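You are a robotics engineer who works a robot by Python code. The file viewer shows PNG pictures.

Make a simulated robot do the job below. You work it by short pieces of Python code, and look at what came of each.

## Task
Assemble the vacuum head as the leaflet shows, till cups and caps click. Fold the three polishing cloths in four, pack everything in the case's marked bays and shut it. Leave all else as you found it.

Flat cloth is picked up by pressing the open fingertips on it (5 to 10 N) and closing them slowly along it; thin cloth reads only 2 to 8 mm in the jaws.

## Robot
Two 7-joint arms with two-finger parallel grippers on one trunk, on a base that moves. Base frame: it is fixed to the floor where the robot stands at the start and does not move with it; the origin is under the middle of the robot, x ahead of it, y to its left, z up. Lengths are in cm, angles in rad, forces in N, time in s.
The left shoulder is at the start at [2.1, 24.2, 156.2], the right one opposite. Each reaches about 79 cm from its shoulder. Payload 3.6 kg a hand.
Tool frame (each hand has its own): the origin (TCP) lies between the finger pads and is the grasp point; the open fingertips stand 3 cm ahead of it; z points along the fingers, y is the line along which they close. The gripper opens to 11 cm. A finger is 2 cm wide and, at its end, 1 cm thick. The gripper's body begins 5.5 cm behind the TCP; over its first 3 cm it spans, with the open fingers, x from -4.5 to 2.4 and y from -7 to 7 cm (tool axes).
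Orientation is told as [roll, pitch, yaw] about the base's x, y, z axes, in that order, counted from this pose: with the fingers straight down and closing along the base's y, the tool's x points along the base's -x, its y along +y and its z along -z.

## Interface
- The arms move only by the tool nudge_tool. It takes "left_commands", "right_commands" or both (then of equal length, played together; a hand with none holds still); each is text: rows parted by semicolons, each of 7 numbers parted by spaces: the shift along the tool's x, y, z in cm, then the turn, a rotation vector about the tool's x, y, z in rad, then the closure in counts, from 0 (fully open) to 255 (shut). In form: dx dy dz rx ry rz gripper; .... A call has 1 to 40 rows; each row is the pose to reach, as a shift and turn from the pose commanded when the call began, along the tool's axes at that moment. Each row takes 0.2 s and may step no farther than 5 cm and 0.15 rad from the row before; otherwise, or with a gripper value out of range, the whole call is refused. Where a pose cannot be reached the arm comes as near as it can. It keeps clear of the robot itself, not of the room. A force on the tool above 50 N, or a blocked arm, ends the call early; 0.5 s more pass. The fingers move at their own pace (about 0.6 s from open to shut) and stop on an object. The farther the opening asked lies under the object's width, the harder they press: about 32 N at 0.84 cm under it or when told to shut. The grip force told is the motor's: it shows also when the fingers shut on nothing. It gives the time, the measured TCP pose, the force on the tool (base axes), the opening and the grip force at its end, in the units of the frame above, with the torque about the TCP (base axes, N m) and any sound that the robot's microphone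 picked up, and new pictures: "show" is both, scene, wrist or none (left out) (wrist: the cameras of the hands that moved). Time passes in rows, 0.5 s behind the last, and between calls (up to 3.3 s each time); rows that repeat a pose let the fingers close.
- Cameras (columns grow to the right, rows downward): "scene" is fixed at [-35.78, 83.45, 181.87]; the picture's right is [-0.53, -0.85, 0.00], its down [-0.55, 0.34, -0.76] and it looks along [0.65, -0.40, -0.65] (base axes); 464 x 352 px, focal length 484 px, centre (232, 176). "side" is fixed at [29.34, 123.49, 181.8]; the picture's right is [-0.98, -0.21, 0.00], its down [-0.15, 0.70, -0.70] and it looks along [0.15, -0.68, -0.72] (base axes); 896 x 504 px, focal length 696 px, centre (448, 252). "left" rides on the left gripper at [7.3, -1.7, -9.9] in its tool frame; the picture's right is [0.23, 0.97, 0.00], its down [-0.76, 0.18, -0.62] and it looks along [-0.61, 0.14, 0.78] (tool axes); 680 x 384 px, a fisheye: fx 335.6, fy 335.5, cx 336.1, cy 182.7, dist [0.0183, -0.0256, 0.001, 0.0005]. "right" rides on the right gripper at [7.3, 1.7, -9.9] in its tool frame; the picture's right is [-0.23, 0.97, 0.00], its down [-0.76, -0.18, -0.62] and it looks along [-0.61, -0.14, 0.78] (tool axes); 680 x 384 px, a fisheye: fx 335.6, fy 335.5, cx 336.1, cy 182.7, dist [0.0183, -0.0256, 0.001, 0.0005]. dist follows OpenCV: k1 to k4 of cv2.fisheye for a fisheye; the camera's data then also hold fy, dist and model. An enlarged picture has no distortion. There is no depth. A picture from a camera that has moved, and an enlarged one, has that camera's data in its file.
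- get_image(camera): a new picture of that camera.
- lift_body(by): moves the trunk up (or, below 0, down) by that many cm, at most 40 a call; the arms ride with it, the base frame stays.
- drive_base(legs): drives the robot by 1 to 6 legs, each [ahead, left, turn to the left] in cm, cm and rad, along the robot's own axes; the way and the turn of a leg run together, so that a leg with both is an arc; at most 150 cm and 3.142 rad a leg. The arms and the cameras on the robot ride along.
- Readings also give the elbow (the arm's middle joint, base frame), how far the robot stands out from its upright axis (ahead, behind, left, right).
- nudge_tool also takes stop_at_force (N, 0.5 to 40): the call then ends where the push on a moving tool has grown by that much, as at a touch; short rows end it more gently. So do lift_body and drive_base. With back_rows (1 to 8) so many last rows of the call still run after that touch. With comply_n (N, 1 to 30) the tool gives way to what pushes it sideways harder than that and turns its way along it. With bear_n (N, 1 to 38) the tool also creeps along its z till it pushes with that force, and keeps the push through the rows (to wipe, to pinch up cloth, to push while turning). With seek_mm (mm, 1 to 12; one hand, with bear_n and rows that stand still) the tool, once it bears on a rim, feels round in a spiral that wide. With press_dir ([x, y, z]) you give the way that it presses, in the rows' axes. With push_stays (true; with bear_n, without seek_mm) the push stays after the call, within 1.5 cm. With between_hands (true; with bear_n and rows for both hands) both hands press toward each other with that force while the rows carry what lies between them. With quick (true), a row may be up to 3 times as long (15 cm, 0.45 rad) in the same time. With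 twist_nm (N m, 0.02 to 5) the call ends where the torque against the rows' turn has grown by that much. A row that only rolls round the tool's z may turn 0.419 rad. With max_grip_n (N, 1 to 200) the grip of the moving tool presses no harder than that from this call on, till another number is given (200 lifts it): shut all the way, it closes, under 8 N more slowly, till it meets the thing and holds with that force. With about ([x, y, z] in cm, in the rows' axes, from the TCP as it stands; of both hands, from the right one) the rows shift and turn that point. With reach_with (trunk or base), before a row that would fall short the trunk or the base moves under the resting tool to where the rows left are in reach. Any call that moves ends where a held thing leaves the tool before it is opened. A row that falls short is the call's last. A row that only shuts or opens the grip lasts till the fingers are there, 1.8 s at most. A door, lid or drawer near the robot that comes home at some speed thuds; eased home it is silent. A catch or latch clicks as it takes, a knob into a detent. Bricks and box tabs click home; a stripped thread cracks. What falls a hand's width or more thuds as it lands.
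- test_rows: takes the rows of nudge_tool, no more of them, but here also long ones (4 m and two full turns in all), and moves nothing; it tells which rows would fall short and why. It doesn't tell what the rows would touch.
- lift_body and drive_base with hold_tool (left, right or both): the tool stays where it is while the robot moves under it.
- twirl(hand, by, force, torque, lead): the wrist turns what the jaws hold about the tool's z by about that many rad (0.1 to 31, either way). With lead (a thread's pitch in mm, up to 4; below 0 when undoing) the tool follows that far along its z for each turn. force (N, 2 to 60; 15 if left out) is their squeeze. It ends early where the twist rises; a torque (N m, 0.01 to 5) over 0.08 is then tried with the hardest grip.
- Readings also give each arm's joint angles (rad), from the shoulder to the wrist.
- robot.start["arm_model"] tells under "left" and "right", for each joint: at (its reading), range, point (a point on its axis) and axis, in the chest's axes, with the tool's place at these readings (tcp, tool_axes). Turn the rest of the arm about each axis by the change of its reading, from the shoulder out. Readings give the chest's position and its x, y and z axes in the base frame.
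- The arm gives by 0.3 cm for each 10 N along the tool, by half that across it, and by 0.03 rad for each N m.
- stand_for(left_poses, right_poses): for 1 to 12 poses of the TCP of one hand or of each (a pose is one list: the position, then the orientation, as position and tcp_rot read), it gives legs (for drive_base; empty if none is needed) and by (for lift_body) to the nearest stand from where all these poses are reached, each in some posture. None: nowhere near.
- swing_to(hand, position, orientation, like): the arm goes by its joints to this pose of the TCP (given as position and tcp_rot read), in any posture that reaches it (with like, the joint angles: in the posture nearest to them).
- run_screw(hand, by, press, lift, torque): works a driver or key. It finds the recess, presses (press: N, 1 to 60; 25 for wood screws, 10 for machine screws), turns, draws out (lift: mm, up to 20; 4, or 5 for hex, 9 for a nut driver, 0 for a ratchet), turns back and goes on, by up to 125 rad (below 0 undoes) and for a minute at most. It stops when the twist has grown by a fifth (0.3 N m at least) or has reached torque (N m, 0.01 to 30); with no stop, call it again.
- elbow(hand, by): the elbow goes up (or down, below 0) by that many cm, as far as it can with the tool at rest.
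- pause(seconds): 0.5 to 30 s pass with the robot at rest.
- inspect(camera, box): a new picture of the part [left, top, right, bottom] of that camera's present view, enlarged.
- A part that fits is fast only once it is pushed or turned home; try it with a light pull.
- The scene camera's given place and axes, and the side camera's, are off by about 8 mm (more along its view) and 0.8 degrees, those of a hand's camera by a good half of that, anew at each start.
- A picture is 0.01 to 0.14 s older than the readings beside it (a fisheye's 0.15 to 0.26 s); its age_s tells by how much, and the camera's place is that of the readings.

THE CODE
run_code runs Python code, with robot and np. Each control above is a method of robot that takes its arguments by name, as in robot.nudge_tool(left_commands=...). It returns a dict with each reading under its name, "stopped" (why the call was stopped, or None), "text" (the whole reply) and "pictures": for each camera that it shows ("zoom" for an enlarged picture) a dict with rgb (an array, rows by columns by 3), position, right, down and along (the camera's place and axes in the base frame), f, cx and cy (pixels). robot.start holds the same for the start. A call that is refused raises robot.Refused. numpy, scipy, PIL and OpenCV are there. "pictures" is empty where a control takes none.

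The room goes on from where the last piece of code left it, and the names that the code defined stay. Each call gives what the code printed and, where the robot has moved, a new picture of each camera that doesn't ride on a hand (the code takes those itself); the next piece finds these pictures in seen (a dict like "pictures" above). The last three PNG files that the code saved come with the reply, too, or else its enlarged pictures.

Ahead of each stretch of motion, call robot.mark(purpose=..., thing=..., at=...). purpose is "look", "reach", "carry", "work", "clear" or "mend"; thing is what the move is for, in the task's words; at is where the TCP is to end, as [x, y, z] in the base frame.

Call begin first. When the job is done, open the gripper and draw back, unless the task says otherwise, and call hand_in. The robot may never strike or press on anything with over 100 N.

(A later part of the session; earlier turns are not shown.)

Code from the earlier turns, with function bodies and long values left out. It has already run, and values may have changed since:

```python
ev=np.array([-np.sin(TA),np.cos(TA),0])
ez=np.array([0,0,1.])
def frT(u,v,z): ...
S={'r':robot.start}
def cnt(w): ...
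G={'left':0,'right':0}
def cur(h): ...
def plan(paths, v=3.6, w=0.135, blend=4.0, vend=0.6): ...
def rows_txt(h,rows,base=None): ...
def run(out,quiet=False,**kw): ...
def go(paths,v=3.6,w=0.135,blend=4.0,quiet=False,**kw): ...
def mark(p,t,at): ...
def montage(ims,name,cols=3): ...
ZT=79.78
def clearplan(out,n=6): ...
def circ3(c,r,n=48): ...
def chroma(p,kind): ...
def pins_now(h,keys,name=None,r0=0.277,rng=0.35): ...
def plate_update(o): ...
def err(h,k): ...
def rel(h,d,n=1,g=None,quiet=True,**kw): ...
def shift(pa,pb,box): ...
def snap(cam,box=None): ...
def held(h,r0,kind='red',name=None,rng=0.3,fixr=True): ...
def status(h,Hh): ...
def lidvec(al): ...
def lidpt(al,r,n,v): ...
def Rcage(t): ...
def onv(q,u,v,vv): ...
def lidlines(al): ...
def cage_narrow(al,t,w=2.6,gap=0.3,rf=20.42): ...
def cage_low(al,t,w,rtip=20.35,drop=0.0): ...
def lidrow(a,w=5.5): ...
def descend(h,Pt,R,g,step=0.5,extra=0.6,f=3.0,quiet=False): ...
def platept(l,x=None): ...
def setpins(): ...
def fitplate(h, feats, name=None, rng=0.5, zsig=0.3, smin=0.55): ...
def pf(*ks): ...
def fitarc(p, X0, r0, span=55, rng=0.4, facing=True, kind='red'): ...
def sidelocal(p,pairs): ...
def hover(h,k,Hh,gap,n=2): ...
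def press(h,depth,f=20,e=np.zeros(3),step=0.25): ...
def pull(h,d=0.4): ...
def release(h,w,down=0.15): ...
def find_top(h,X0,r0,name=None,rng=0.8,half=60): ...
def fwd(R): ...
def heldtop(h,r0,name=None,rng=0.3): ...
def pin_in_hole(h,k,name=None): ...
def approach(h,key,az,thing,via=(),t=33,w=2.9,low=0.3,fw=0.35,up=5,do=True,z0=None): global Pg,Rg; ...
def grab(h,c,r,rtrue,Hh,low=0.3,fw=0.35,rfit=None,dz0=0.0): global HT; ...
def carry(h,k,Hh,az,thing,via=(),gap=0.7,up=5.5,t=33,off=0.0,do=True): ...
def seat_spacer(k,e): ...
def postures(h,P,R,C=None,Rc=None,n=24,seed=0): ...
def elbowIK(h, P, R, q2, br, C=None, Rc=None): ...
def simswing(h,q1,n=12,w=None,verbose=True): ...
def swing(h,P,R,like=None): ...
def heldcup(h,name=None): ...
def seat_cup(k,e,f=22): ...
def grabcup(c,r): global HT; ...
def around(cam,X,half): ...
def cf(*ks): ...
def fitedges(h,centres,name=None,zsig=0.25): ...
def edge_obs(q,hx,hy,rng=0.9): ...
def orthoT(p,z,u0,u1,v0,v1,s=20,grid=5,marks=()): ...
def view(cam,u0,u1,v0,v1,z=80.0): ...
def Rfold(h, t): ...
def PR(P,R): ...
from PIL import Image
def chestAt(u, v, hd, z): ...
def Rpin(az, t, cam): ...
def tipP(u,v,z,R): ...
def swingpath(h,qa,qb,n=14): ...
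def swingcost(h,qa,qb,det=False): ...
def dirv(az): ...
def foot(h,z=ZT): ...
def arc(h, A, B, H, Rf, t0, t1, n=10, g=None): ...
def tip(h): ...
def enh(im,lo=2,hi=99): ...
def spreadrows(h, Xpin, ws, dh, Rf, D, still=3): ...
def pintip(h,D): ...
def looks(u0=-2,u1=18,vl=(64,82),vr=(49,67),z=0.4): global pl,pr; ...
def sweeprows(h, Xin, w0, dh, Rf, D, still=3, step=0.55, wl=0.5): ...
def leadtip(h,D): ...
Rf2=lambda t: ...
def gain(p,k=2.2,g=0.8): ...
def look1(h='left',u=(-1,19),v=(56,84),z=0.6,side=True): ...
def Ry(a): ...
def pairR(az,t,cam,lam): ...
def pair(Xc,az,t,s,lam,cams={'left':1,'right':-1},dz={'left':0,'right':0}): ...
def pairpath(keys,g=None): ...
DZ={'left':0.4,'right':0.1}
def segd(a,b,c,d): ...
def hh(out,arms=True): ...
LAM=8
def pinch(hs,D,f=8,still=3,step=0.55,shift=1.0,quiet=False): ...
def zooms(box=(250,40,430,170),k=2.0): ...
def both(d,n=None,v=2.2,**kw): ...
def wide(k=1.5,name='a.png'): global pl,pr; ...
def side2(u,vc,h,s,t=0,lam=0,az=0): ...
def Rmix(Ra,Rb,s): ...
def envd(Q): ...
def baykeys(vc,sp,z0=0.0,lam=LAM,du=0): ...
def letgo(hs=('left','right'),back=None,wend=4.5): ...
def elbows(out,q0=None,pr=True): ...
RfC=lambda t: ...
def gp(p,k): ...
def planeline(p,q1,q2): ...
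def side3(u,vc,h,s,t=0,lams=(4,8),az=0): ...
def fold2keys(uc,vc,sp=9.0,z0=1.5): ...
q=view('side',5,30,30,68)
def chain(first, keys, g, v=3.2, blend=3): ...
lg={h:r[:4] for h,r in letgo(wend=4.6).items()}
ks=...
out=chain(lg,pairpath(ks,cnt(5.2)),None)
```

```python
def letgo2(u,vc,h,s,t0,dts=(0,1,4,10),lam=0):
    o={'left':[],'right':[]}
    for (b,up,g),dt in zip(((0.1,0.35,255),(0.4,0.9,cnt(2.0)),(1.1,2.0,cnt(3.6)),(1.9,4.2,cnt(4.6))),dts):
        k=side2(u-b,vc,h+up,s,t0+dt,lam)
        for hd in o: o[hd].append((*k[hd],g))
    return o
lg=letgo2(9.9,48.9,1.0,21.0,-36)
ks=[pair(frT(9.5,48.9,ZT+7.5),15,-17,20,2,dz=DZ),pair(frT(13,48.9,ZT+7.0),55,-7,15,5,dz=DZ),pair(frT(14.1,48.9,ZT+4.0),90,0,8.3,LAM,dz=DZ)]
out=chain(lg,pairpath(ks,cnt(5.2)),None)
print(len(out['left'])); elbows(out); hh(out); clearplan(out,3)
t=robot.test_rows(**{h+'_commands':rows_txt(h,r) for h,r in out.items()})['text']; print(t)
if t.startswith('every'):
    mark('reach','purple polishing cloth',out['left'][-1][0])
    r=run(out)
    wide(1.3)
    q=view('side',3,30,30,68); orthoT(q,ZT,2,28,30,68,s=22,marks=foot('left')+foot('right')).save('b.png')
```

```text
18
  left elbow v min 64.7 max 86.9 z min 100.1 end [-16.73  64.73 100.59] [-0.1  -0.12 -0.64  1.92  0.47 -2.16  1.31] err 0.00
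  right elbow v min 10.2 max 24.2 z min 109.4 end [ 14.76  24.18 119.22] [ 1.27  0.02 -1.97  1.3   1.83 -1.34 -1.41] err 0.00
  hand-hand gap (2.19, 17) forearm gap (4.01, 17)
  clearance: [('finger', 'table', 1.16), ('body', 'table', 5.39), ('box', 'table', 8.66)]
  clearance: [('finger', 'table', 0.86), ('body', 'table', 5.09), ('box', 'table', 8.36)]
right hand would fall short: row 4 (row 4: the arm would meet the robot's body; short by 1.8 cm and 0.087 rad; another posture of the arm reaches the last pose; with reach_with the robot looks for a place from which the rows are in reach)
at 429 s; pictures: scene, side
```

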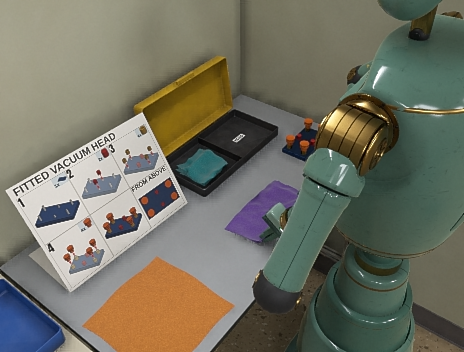

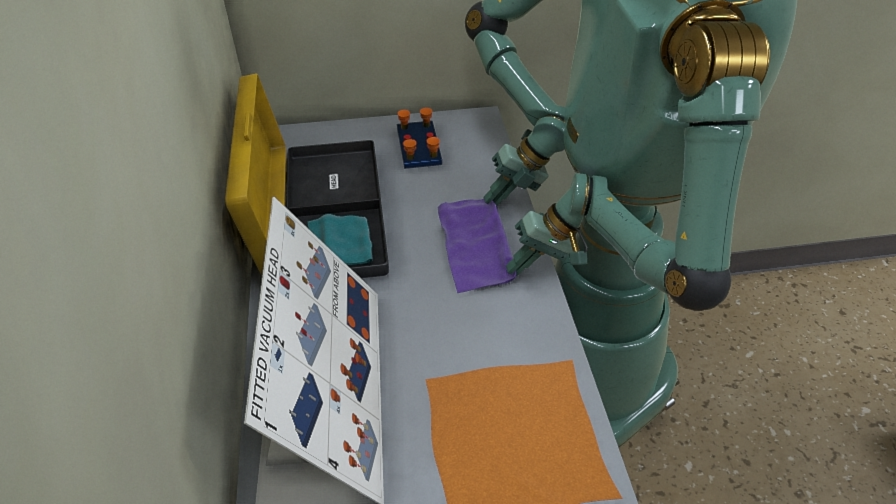

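```python
def letgo2(u,vc,h,s,t0,dts=(0,3,9,16),bs=(0.1,0.4,1.0,1.4),lam=0):
    o={'left':[],'right':[]}
    for (up,g),dt,b in zip(((0.35,255),(0.9,cnt(2.0)),(2.0,cnt(3.6)),(4.0,cnt(4.6))),dts,bs):
        k=side2(u-b,vc,h+up,s,t0+dt,lam)
        for hd in o: o[hd].append((*k[hd],g))
    return o
lg=letgo2(9.9,48.9,1.0,21.0,-36)
ks=[pair(frT(10,48.9,ZT+7.0),15,-12,20,2,dz=DZ),pair(frT(13,48.9,ZT+6.8),55,-5,15,5,dz=DZ),pair(frT(14.1,48.9,ZT+4.0),90,0,8.3,LAM,dz=DZ)]
out=chain(lg,pairpath(ks,cnt(5.2)),None)
print(len(out['left'])); elbows(out); hh(out); clearplan(out,3)
t=robot.test_rows(**{h+'_commands':rows_txt(h,r) for h,r in out.items()})['text']; print(t)
if t.startswith('every'):
    mark('reach','purple polishing cloth',out['left'][-1][0])
    r=run(out)
    wide(1.3)
    q=view('side',3,30,30,68); orthoT(q,ZT,2,28,30,68,s=22,marks=foot('left')+foot('right')).save('b.png')
```

```text
18
  left elbow v min 66.5 max 86.7 z min 100.0 end [-15.35  66.51 100.23] [-0.05 -0.06 -0.7   1.92  0.56 -2.19  1.41] err 0.00
  right elbow v min 10.5 max 23.7 z min 109.4 end [ 14.31  23.73 118.14] [ 1.22  0.03 -1.9   1.3   1.79 -1.4  -1.4 ] err 0.00
  hand-hand gap (2.19, 17) forearm gap (3.96, 17)
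  clearance: [('finger', 'table', 1.16), ('body', 'table', 5.39), ('box', 'table', 8.66)]
  clearance: [('finger', 'table', 0.86), ('body', 'table', 5.09), ('box', 'table', 8.36)]
every row is in reach
t 432.8 stopped: None
  left T [ 9.48 48.87 87.14] rot [ 0.   -0.14  0.38] F [0.1, 0.5, -0.3] w 5.34 gf 0.1 elbow [-14.93  66.81 100.21] q [-0.04 -0.05 -0.72  1.92  0.59 -2.21  1.44]
  right T [18.7  49.   86.76] rot [ 0.01 -0.14 -2.77] F [0.5, 0.3, -0.2] w 5.27 gf 0.0 elbow [ 14.02  23.82 117.59] q [ 1.2   0.03 -1.87  1.29  1.78 -1.44 -1.39]
  >> left joints allow a turn about the tool's z of: [5.411, 0.0]
  >> right joints allow a turn about the tool's z of: [4.712, -1.571]
at 433 s; pictures: scene, side, a.png, b.png
```

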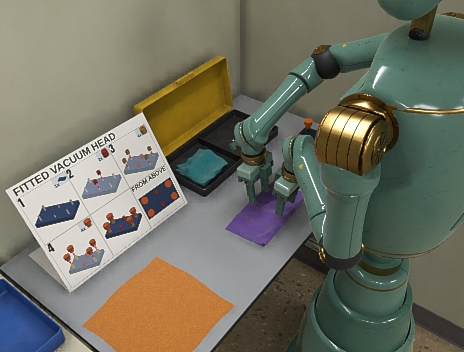

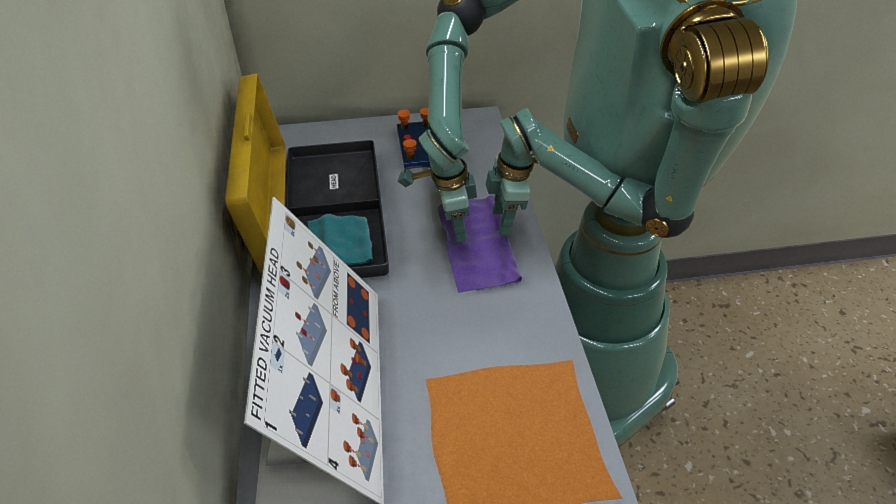

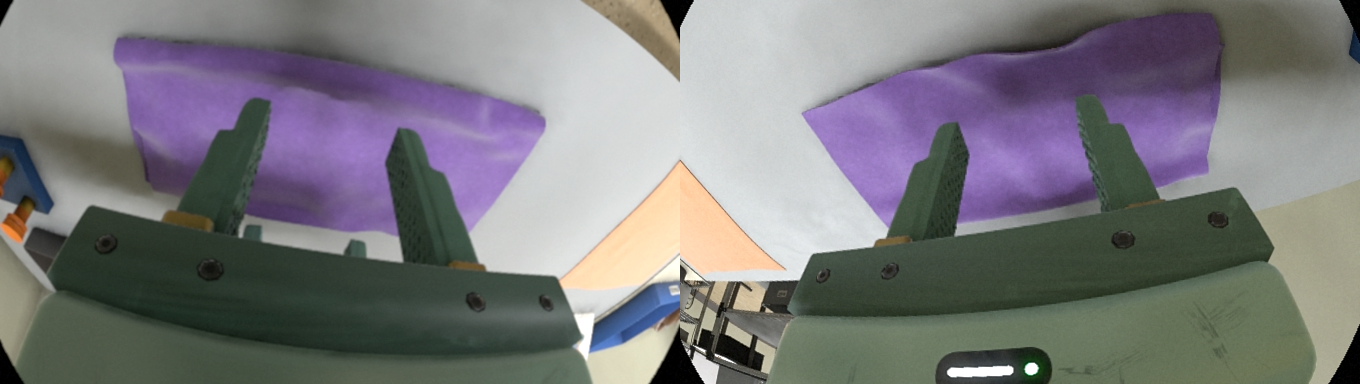

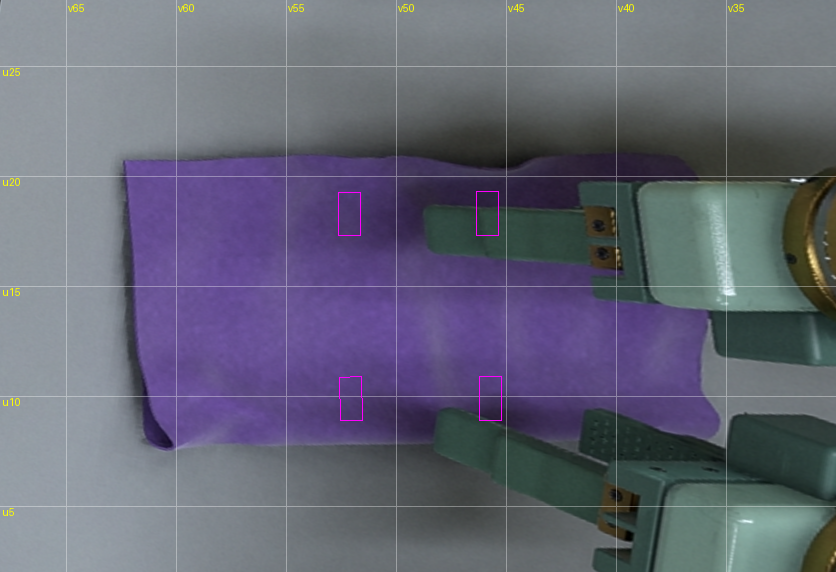

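```python
k2=pair(frT(14.05,49.75,ZT+0.9),90,0,8.2,LAM,dz=DZ)
mark('reach','purple polishing cloth',k2['left'][0])
go(pairpath([k2]),v=1.6,quiet=True)
mark('work','purple polishing cloth',k2['left'][0]-0.7*ez)
r=pinch(('left','right'),{'left':ev,'right':ev},f=9,shift=0)
zooms((250,40,430,180),2.0)
wide(1.3)
```

```text
t 443.7 stopped: None
  left T [ 9.78 49.77 83.36] rot [-0.   -0.15  0.37] F [-1.2, 1.3, 8.7] w 0.85 gf 19.2 elbow [-14.12  69.48 100.  ] q [-0.01  0.04 -0.75  1.82  0.54 -2.    1.4 ]
  right T [18.36 49.79 83.2 ] rot [-0.   -0.13 -2.77] F [1.4, 0.1, 8.9] w 0.41 gf 7.9 elbow [ 12.57  25.37 115.3 ] q [ 1.11 -0.02 -1.87  1.16  1.71 -1.37 -1.46]
  >> left joints allow a turn about the tool's z of: [5.585, -0.349]
  >> right joints allow a turn about the tool's z of: [4.712, -1.396]
at 444 s; pictures: scene, side, b.png, a.png
```

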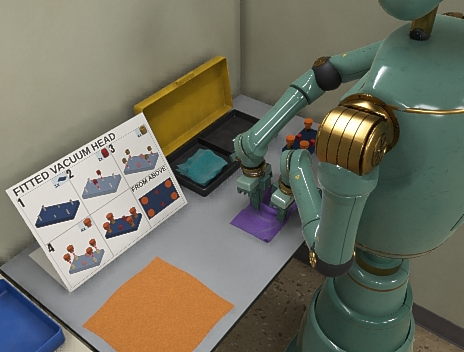

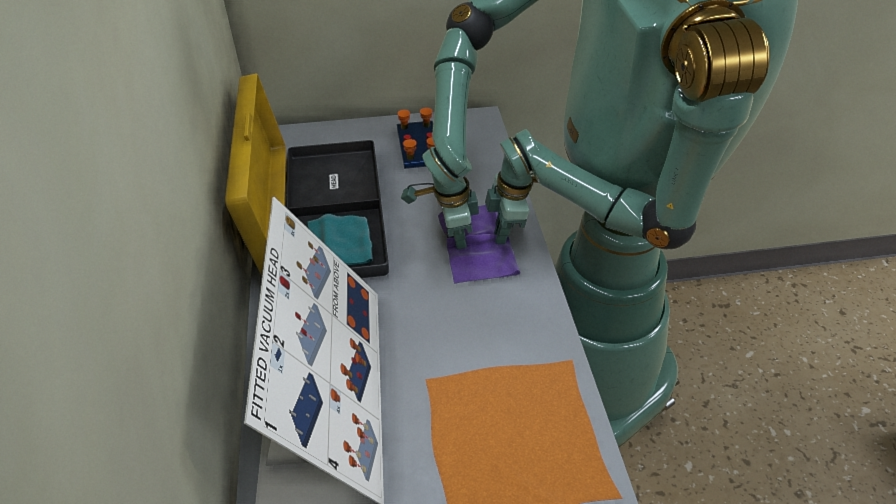

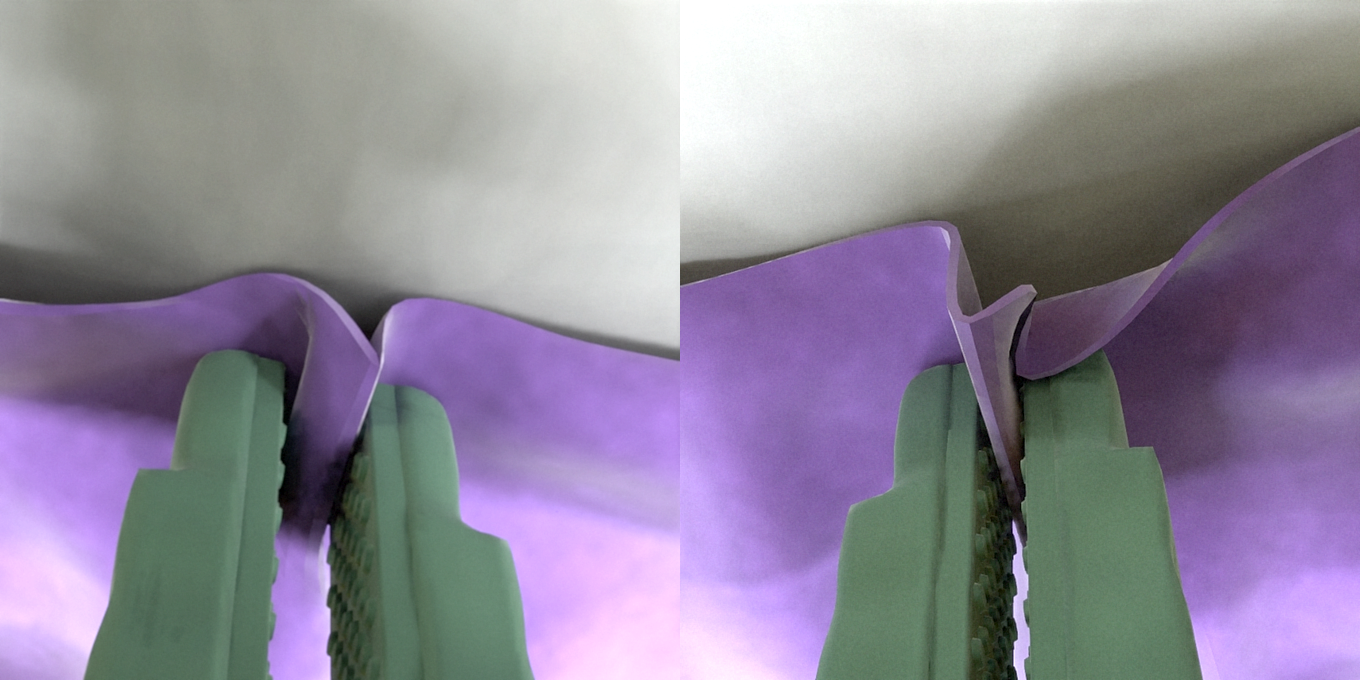

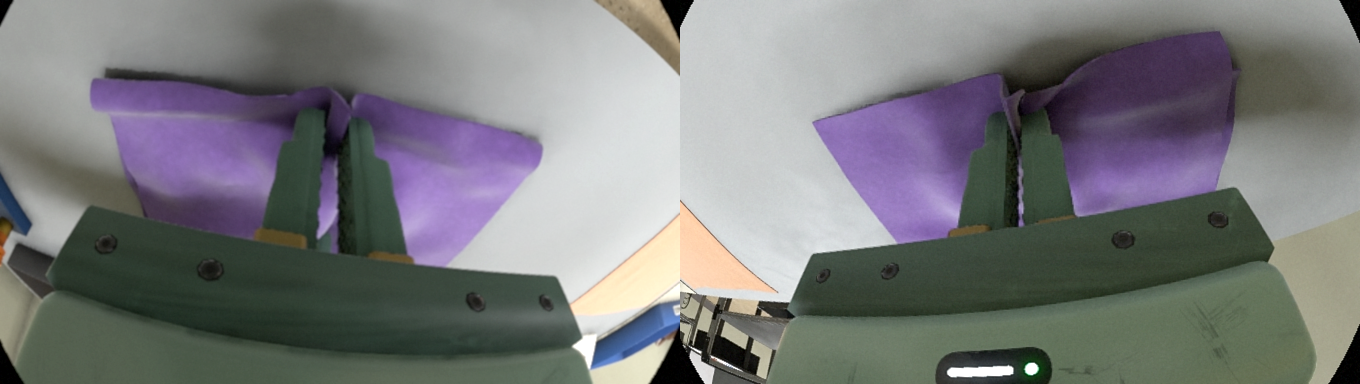

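```python
k=pair(frT(14.05,49.75,ZT+4.0),90,0,8.2,LAM,dz=DZ)
mark('work','purple polishing cloth',k['left'][0])
r=go(pairpath([k]),v=1.4)
zooms((230,20,450,180),2.0)
wide(1.3)
a=around('side',frT(14,50,82),60); b=around('scene',frT(14,50,82),45)
montage([Image.fromarray(a['rgb']),Image.fromarray(b['rgb']).resize((664,504))],'c.png',2)
```

```text
t 445.0 stopped: None
  left T [ 9.52 49.76 86.74] rot [ 0.   -0.14  0.38] F [2.2, 0.9, -0.4] w 0.37 gf 4.3 elbow [-15.36  67.39 100.21] q [-0.05 -0.03 -0.69  1.93  0.58 -2.18  1.41]
  right T [18.57 49.7  86.5 ] rot [-0.01 -0.15 -2.77] F [-1.3, -0.3, -0.1] w 0.41 gf 8.0 elbow [ 13.76  24.27 117.08] q [ 1.18  0.02 -1.85  1.26  1.77 -1.44 -1.4 ]
  >> left joints allow a turn about the tool's z of: [5.411, 0.0]
  >> right joints allow a turn about the tool's z of: [4.712, -1.571]
at 445 s; pictures: scene, side, b.png, a.png, c.png
```

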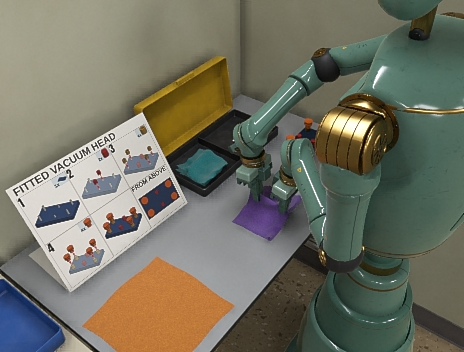

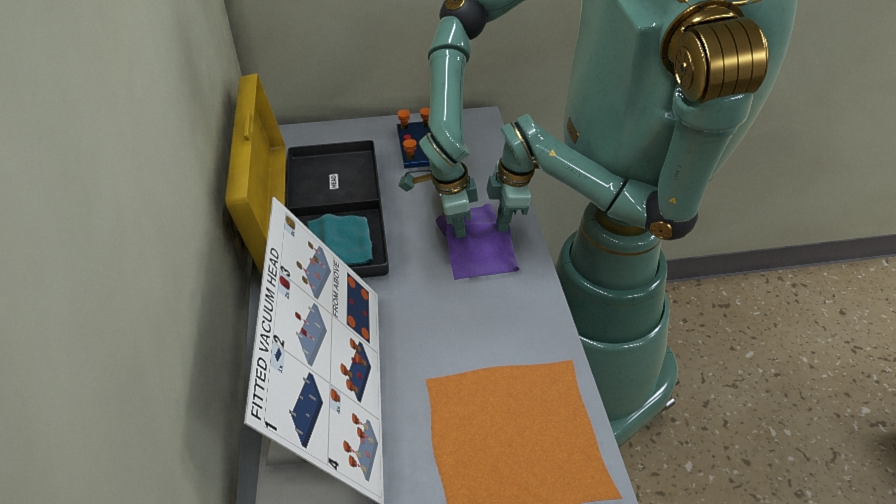

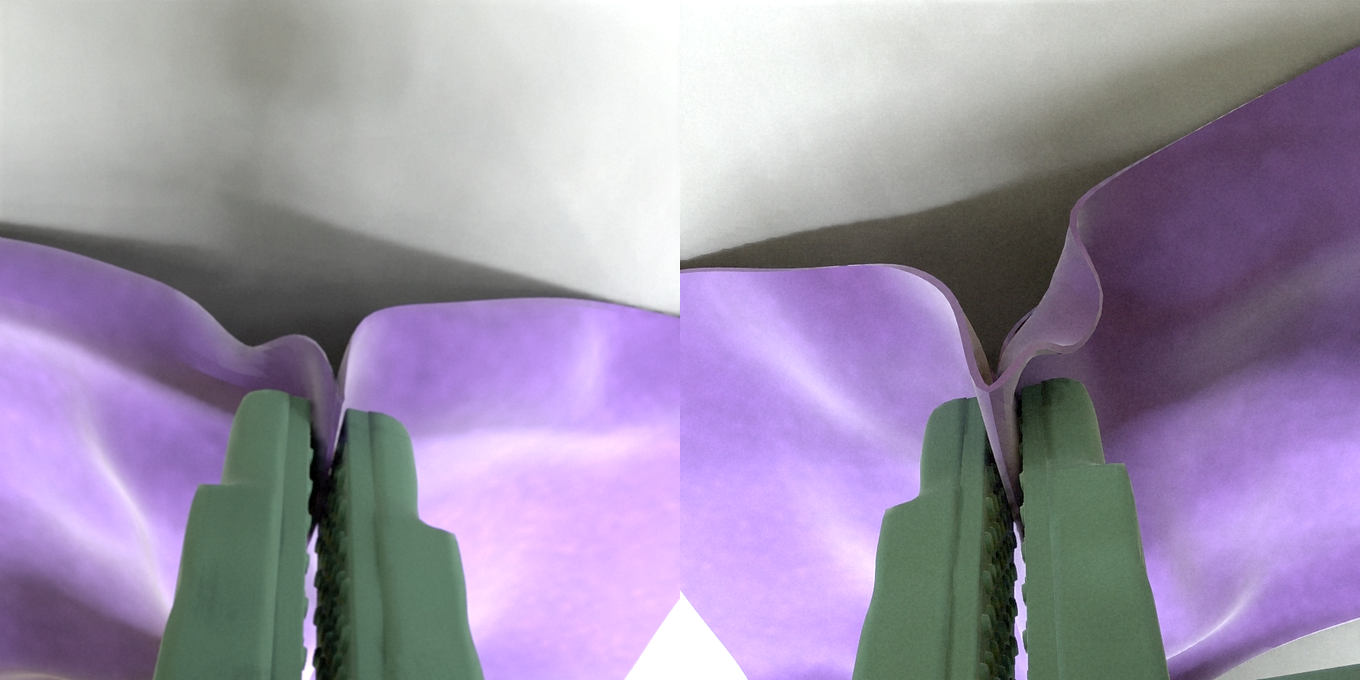

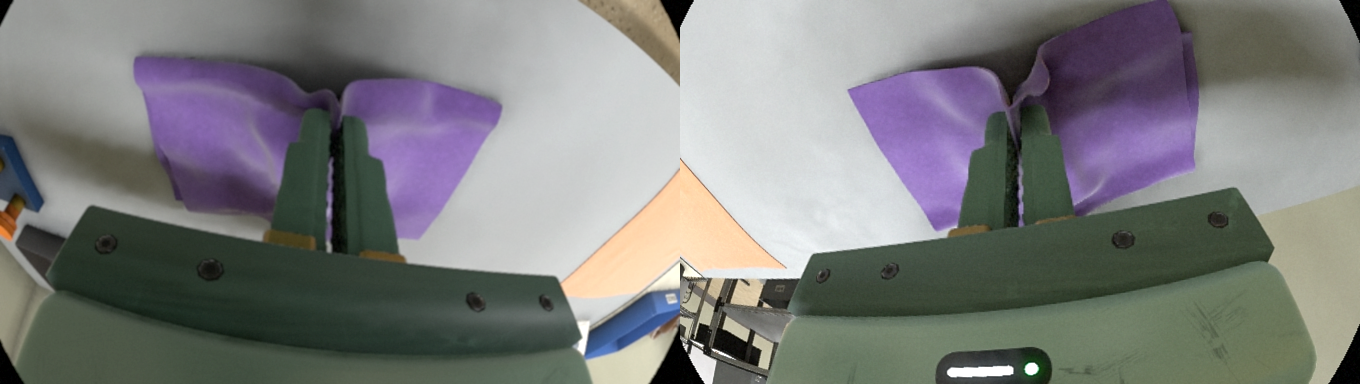

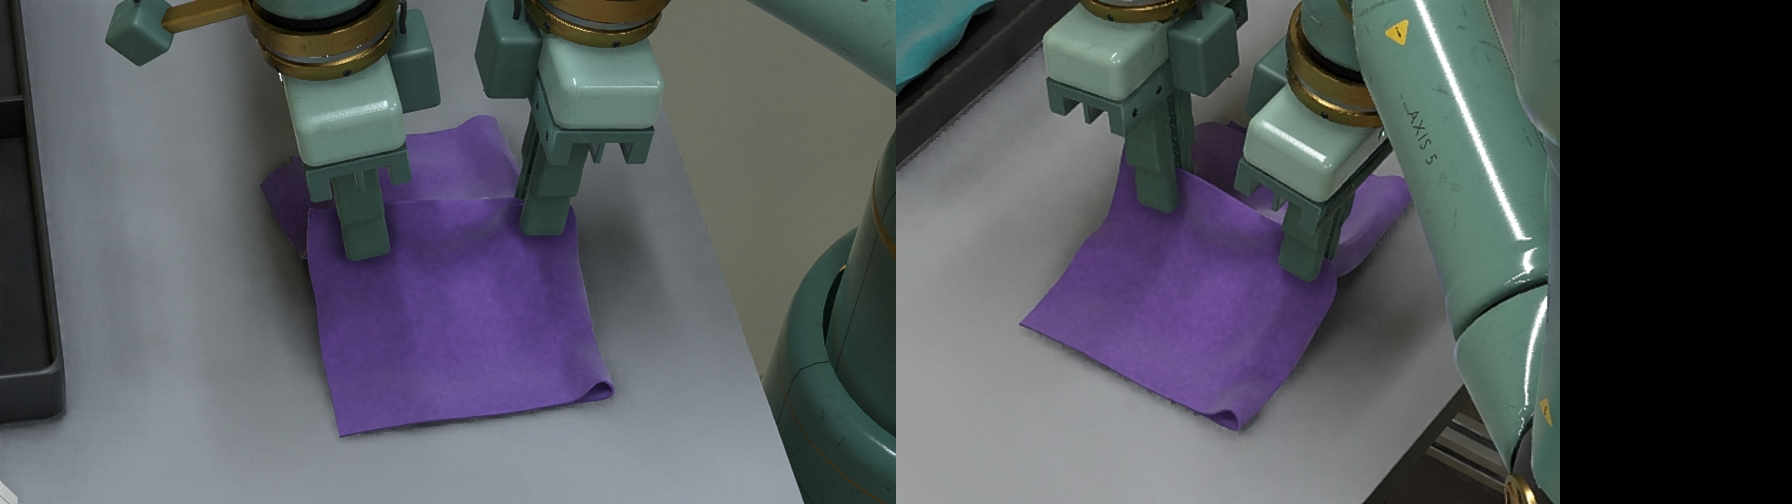

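```python
sp=7.95
ks=[pair(frT(14.3,49.6,ZT+13.0),90,0,sp,LAM,dz=DZ),pair(frT(17.5,48.5,ZT+16.2),62,-9,sp,LAM,dz=DZ),pair(frT(22,47,ZT+17.8),28,-20,sp,LAM,dz=DZ),pair(frT(26,45.9,ZT+18.5),0,-30,sp,LAM,dz=DZ)]
out=plan(pairpath(ks),v=2.0,w=0.11,blend=3)
print(len(out['left'])); elbows(out); hh(out)
t=robot.test_rows(**{h+'_commands':rows_txt(h,r) for h,r in out.items()})['text']; print(t)
if t.startswith('every'):
    mark('carry','purple polishing cloth',out['left'][-1][0])
    r=run(out)
    wide(1.5)
    a=around('side',frT(26,46,91),65); b=around('scene',frT(26,46,91),45)
    montage([Image.fromarray(a['rgb']),Image.fromarray(b['rgb']).resize((664,504))],'c.png',2)
    zooms((200,0,450,180),2.0)
```

```text
22
  left elbow v min 58.6 max 76.5 z min 100.2 end [  3.11  76.55 105.9 ] [ 0.6   0.28 -0.93  2.03  0.97 -2.09  0.14] err 0.00
  right elbow v min 9.6 max 24.0 z min 117.7 end [ 14.04  10.61 123.43] [ 1.38  0.46 -1.78  2.04  1.13 -1.55  0.6 ] err 0.00
  hand-hand gap (1.49, 12) forearm gap (3.68, 12)
every row is in reach
t 451.1 stopped: None
  left T [ 24.55  50.23 101.27] rot [ 0.53 -0.12 -1.27] F [0.5, 0.4, -0.5] w 0.37 gf 3.6 elbow [  9.6   81.04 114.02] q [ 0.98  0.44 -1.35  2.03  1.1  -1.87  0.42]
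  right T [ 24.57  41.53 100.99] rot [-0.53 -0.12  2.01] F [0.2, 0.3, -0.2] w 0.41 gf 8.5 elbow [ 14.02  10.63 123.39] q [ 1.37  0.46 -1.78  2.03  1.13 -1.57  0.6 ]
  >> left joints allow a turn about the tool's z of: [4.189, -3.316]
  >> right joints allow a turn about the tool's z of: [3.316, -4.189]
at 452 s; pictures: scene, side, a.png, c.png, b.png
```

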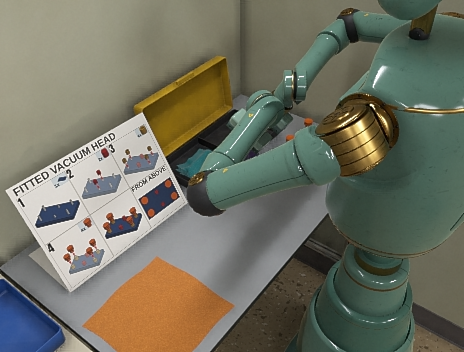

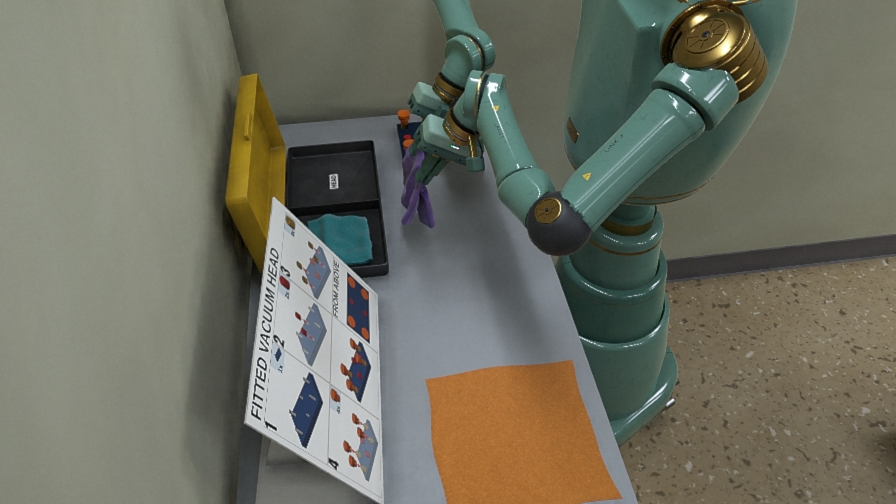

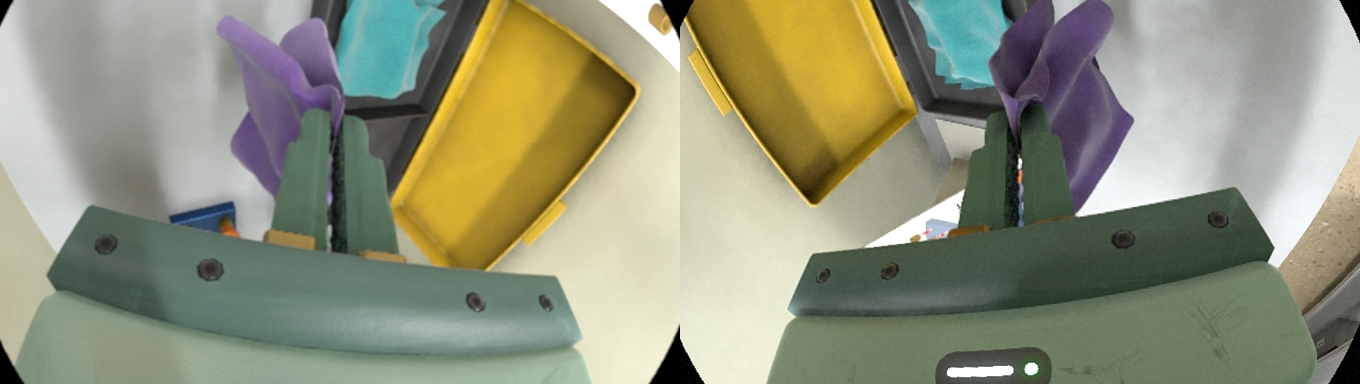

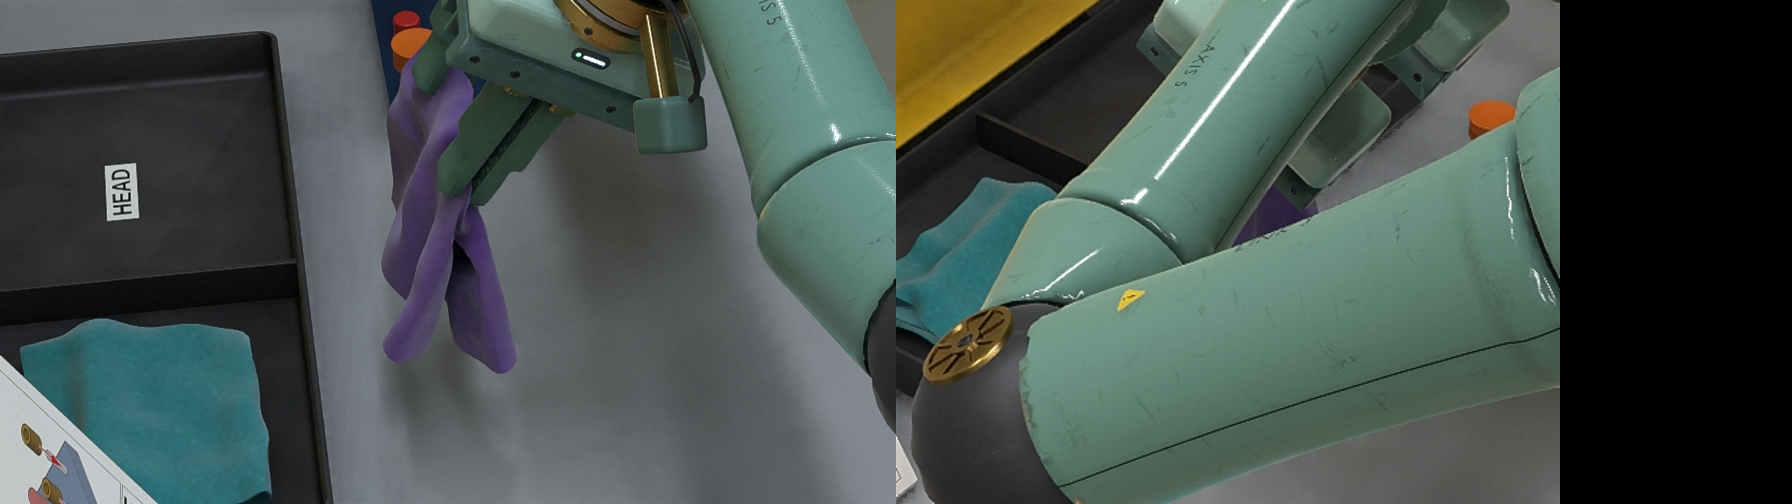

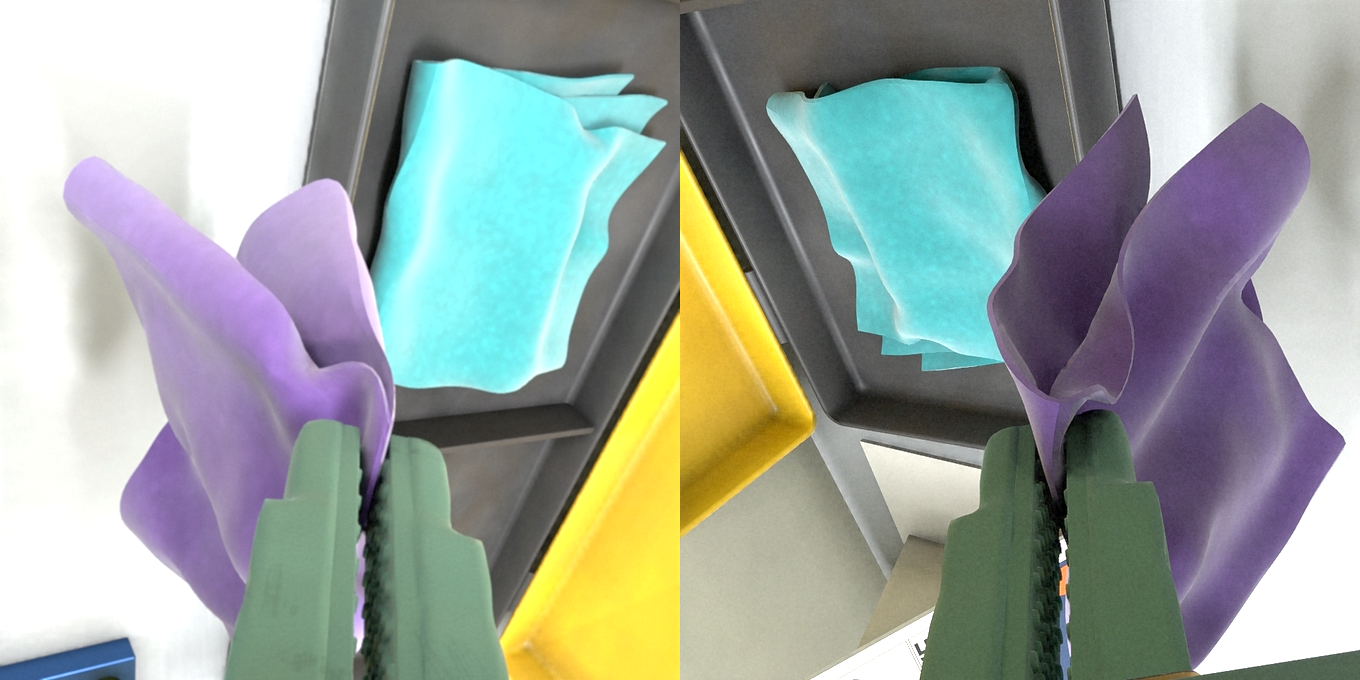

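```python
a=snap('right',[300,10,420,130]); b=snap('right',[360,40,480,200]); montage([gain(a,3.0),gain(b,2.5)],'a.png',2)
a=snap('left',[200,0,360,140]); b=snap('left',[200,90,340,230]); montage([gain(a,1.3),gain(b,1.6)],'b.png',2)
a=around('side',frT(26,46,91),45); Image.fromarray(gain(a,1.5).__array__()).save('c.png')
```

```text
Traceback (most recent call last):
  File "code211", line 3, in <module>
    a=around('side',frT(26,46,91),45); Image.fromarray(gain(a,1.5).__array__()).save('c.png')
                                                       ^^^^^^^^^^^^^^^^^^^^^
AttributeError: 'Image' object has no attribute '__array__'
at 452 s; pictures: a.png, b.png
```

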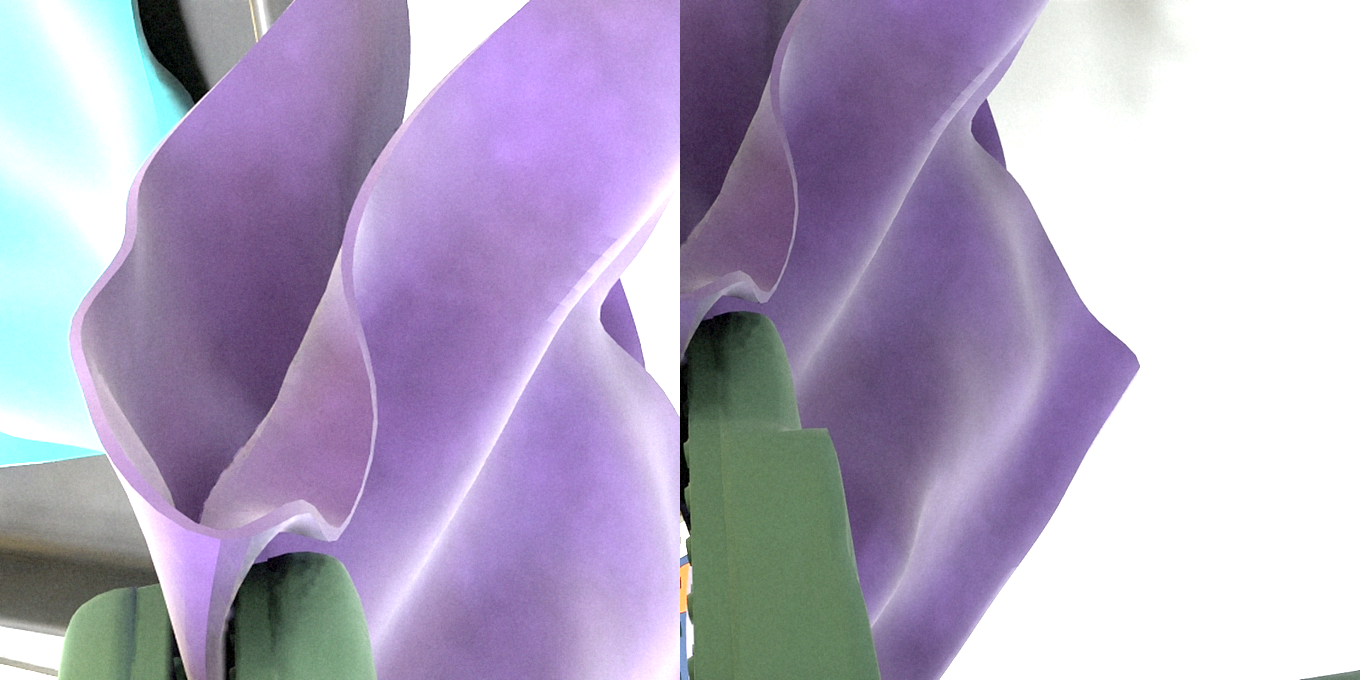

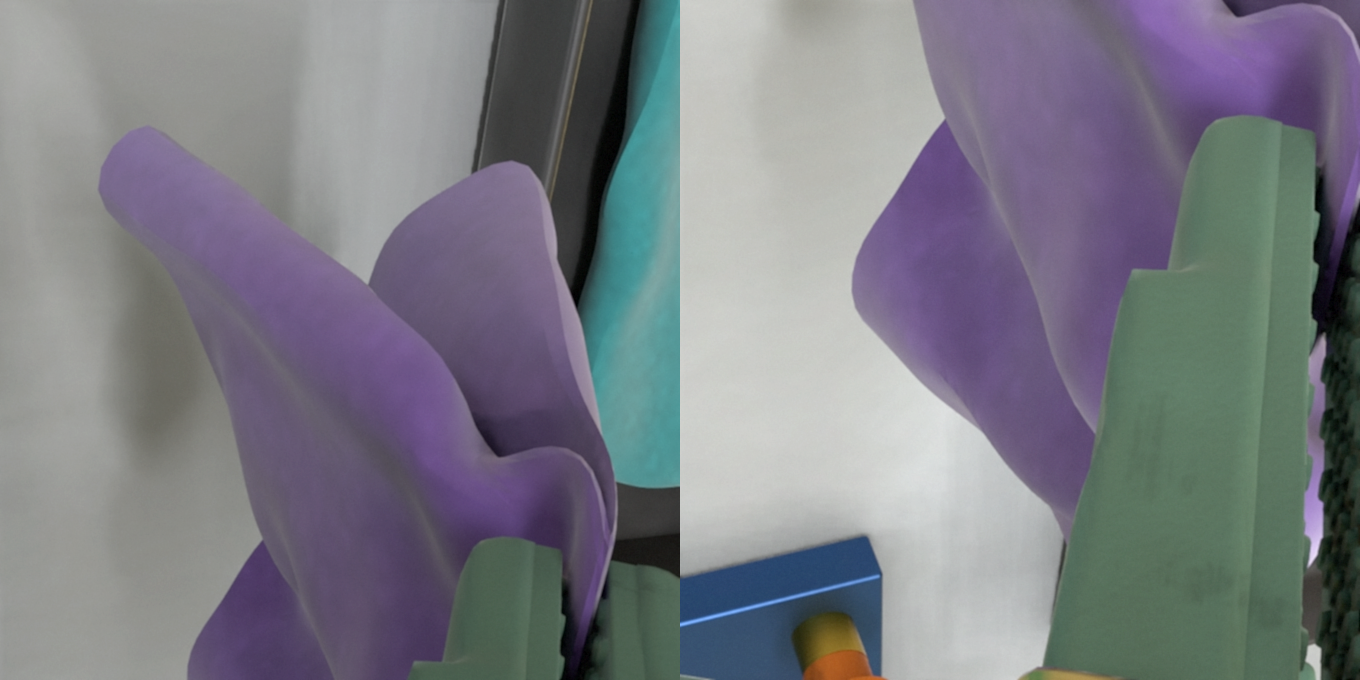

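```python
ks=[pair(frT(41,45.9,ZT+19.3),0,-40,sp,LAM,dz=DZ)]
out=plan(pairpath(ks),v=2.2,w=0.11,blend=3)
print(len(out['left'])); elbows(out); hh(out); clearplan(out,3)
t=robot.test_rows(**{h+'_commands':rows_txt(h,r) for h,r in out.items()})['text']; print(t)
if t.startswith('every'):
    mark('carry','purple polishing cloth',out['left'][-1][0])
    r=run(out)
    wide(1.5)
    a=around('side',frT(41,46,91),60); b=around('scene',frT(41,46,91),40)
    montage([gain(a,1.3),gain(b,1.3).resize((664,504))],'c.png',2)
    zooms((170,0,500,220),1.8)
```

```text
9
  left elbow v min 77.9 max 80.9 z min 114.2 end [ 12.34  77.89 116.31] [ 1.09  0.33 -1.31  1.54  0.88 -1.42  0.01] err 0.00
  right elbow v min 10.8 max 13.6 z min 123.4 end [ 15.08  13.61 123.5 ] [ 1.38  0.36 -1.73  1.55  0.97 -1.21  0.23] err 0.00
  hand-hand gap (1.71, 0) forearm gap (3.85, 0)
  clearance: [('finger', 'leaflet', 10.29), ('body', 'leaflet', 12.74), ('finger', 'lid', 13.59)]
  clearance: [('finger', 'lid', 13.55), ('finger', 'tab', 14.96), ('finger', 'case', 15.0)]
every row is in reach
t 453.9 stopped: None
  left T [ 39.12  50.19 101.74] rot [ 0.69 -0.11 -1.29] F [0.1, 0.0, -0.6] w 0.37 gf 4.2 elbow [ 12.3   77.72 116.2 ] q [ 1.08  0.33 -1.3   1.54  0.89 -1.43  0.  ]
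  right T [ 39.11  41.43 101.47] rot [-0.7  -0.11  2.03] F [0.4, 0.2, 0.0] w 0.41 gf 8.2 elbow [ 15.02  13.46 123.5 ] q [ 1.38  0.37 -1.73  1.55  0.96 -1.21  0.23]
  >> left joints allow a turn about the tool's z of: [3.665, -3.491]
  >> right joints allow a turn about the tool's z of: [3.665, -3.665]
at 455 s; pictures: scene, side, a.png, c.png, b.png
```

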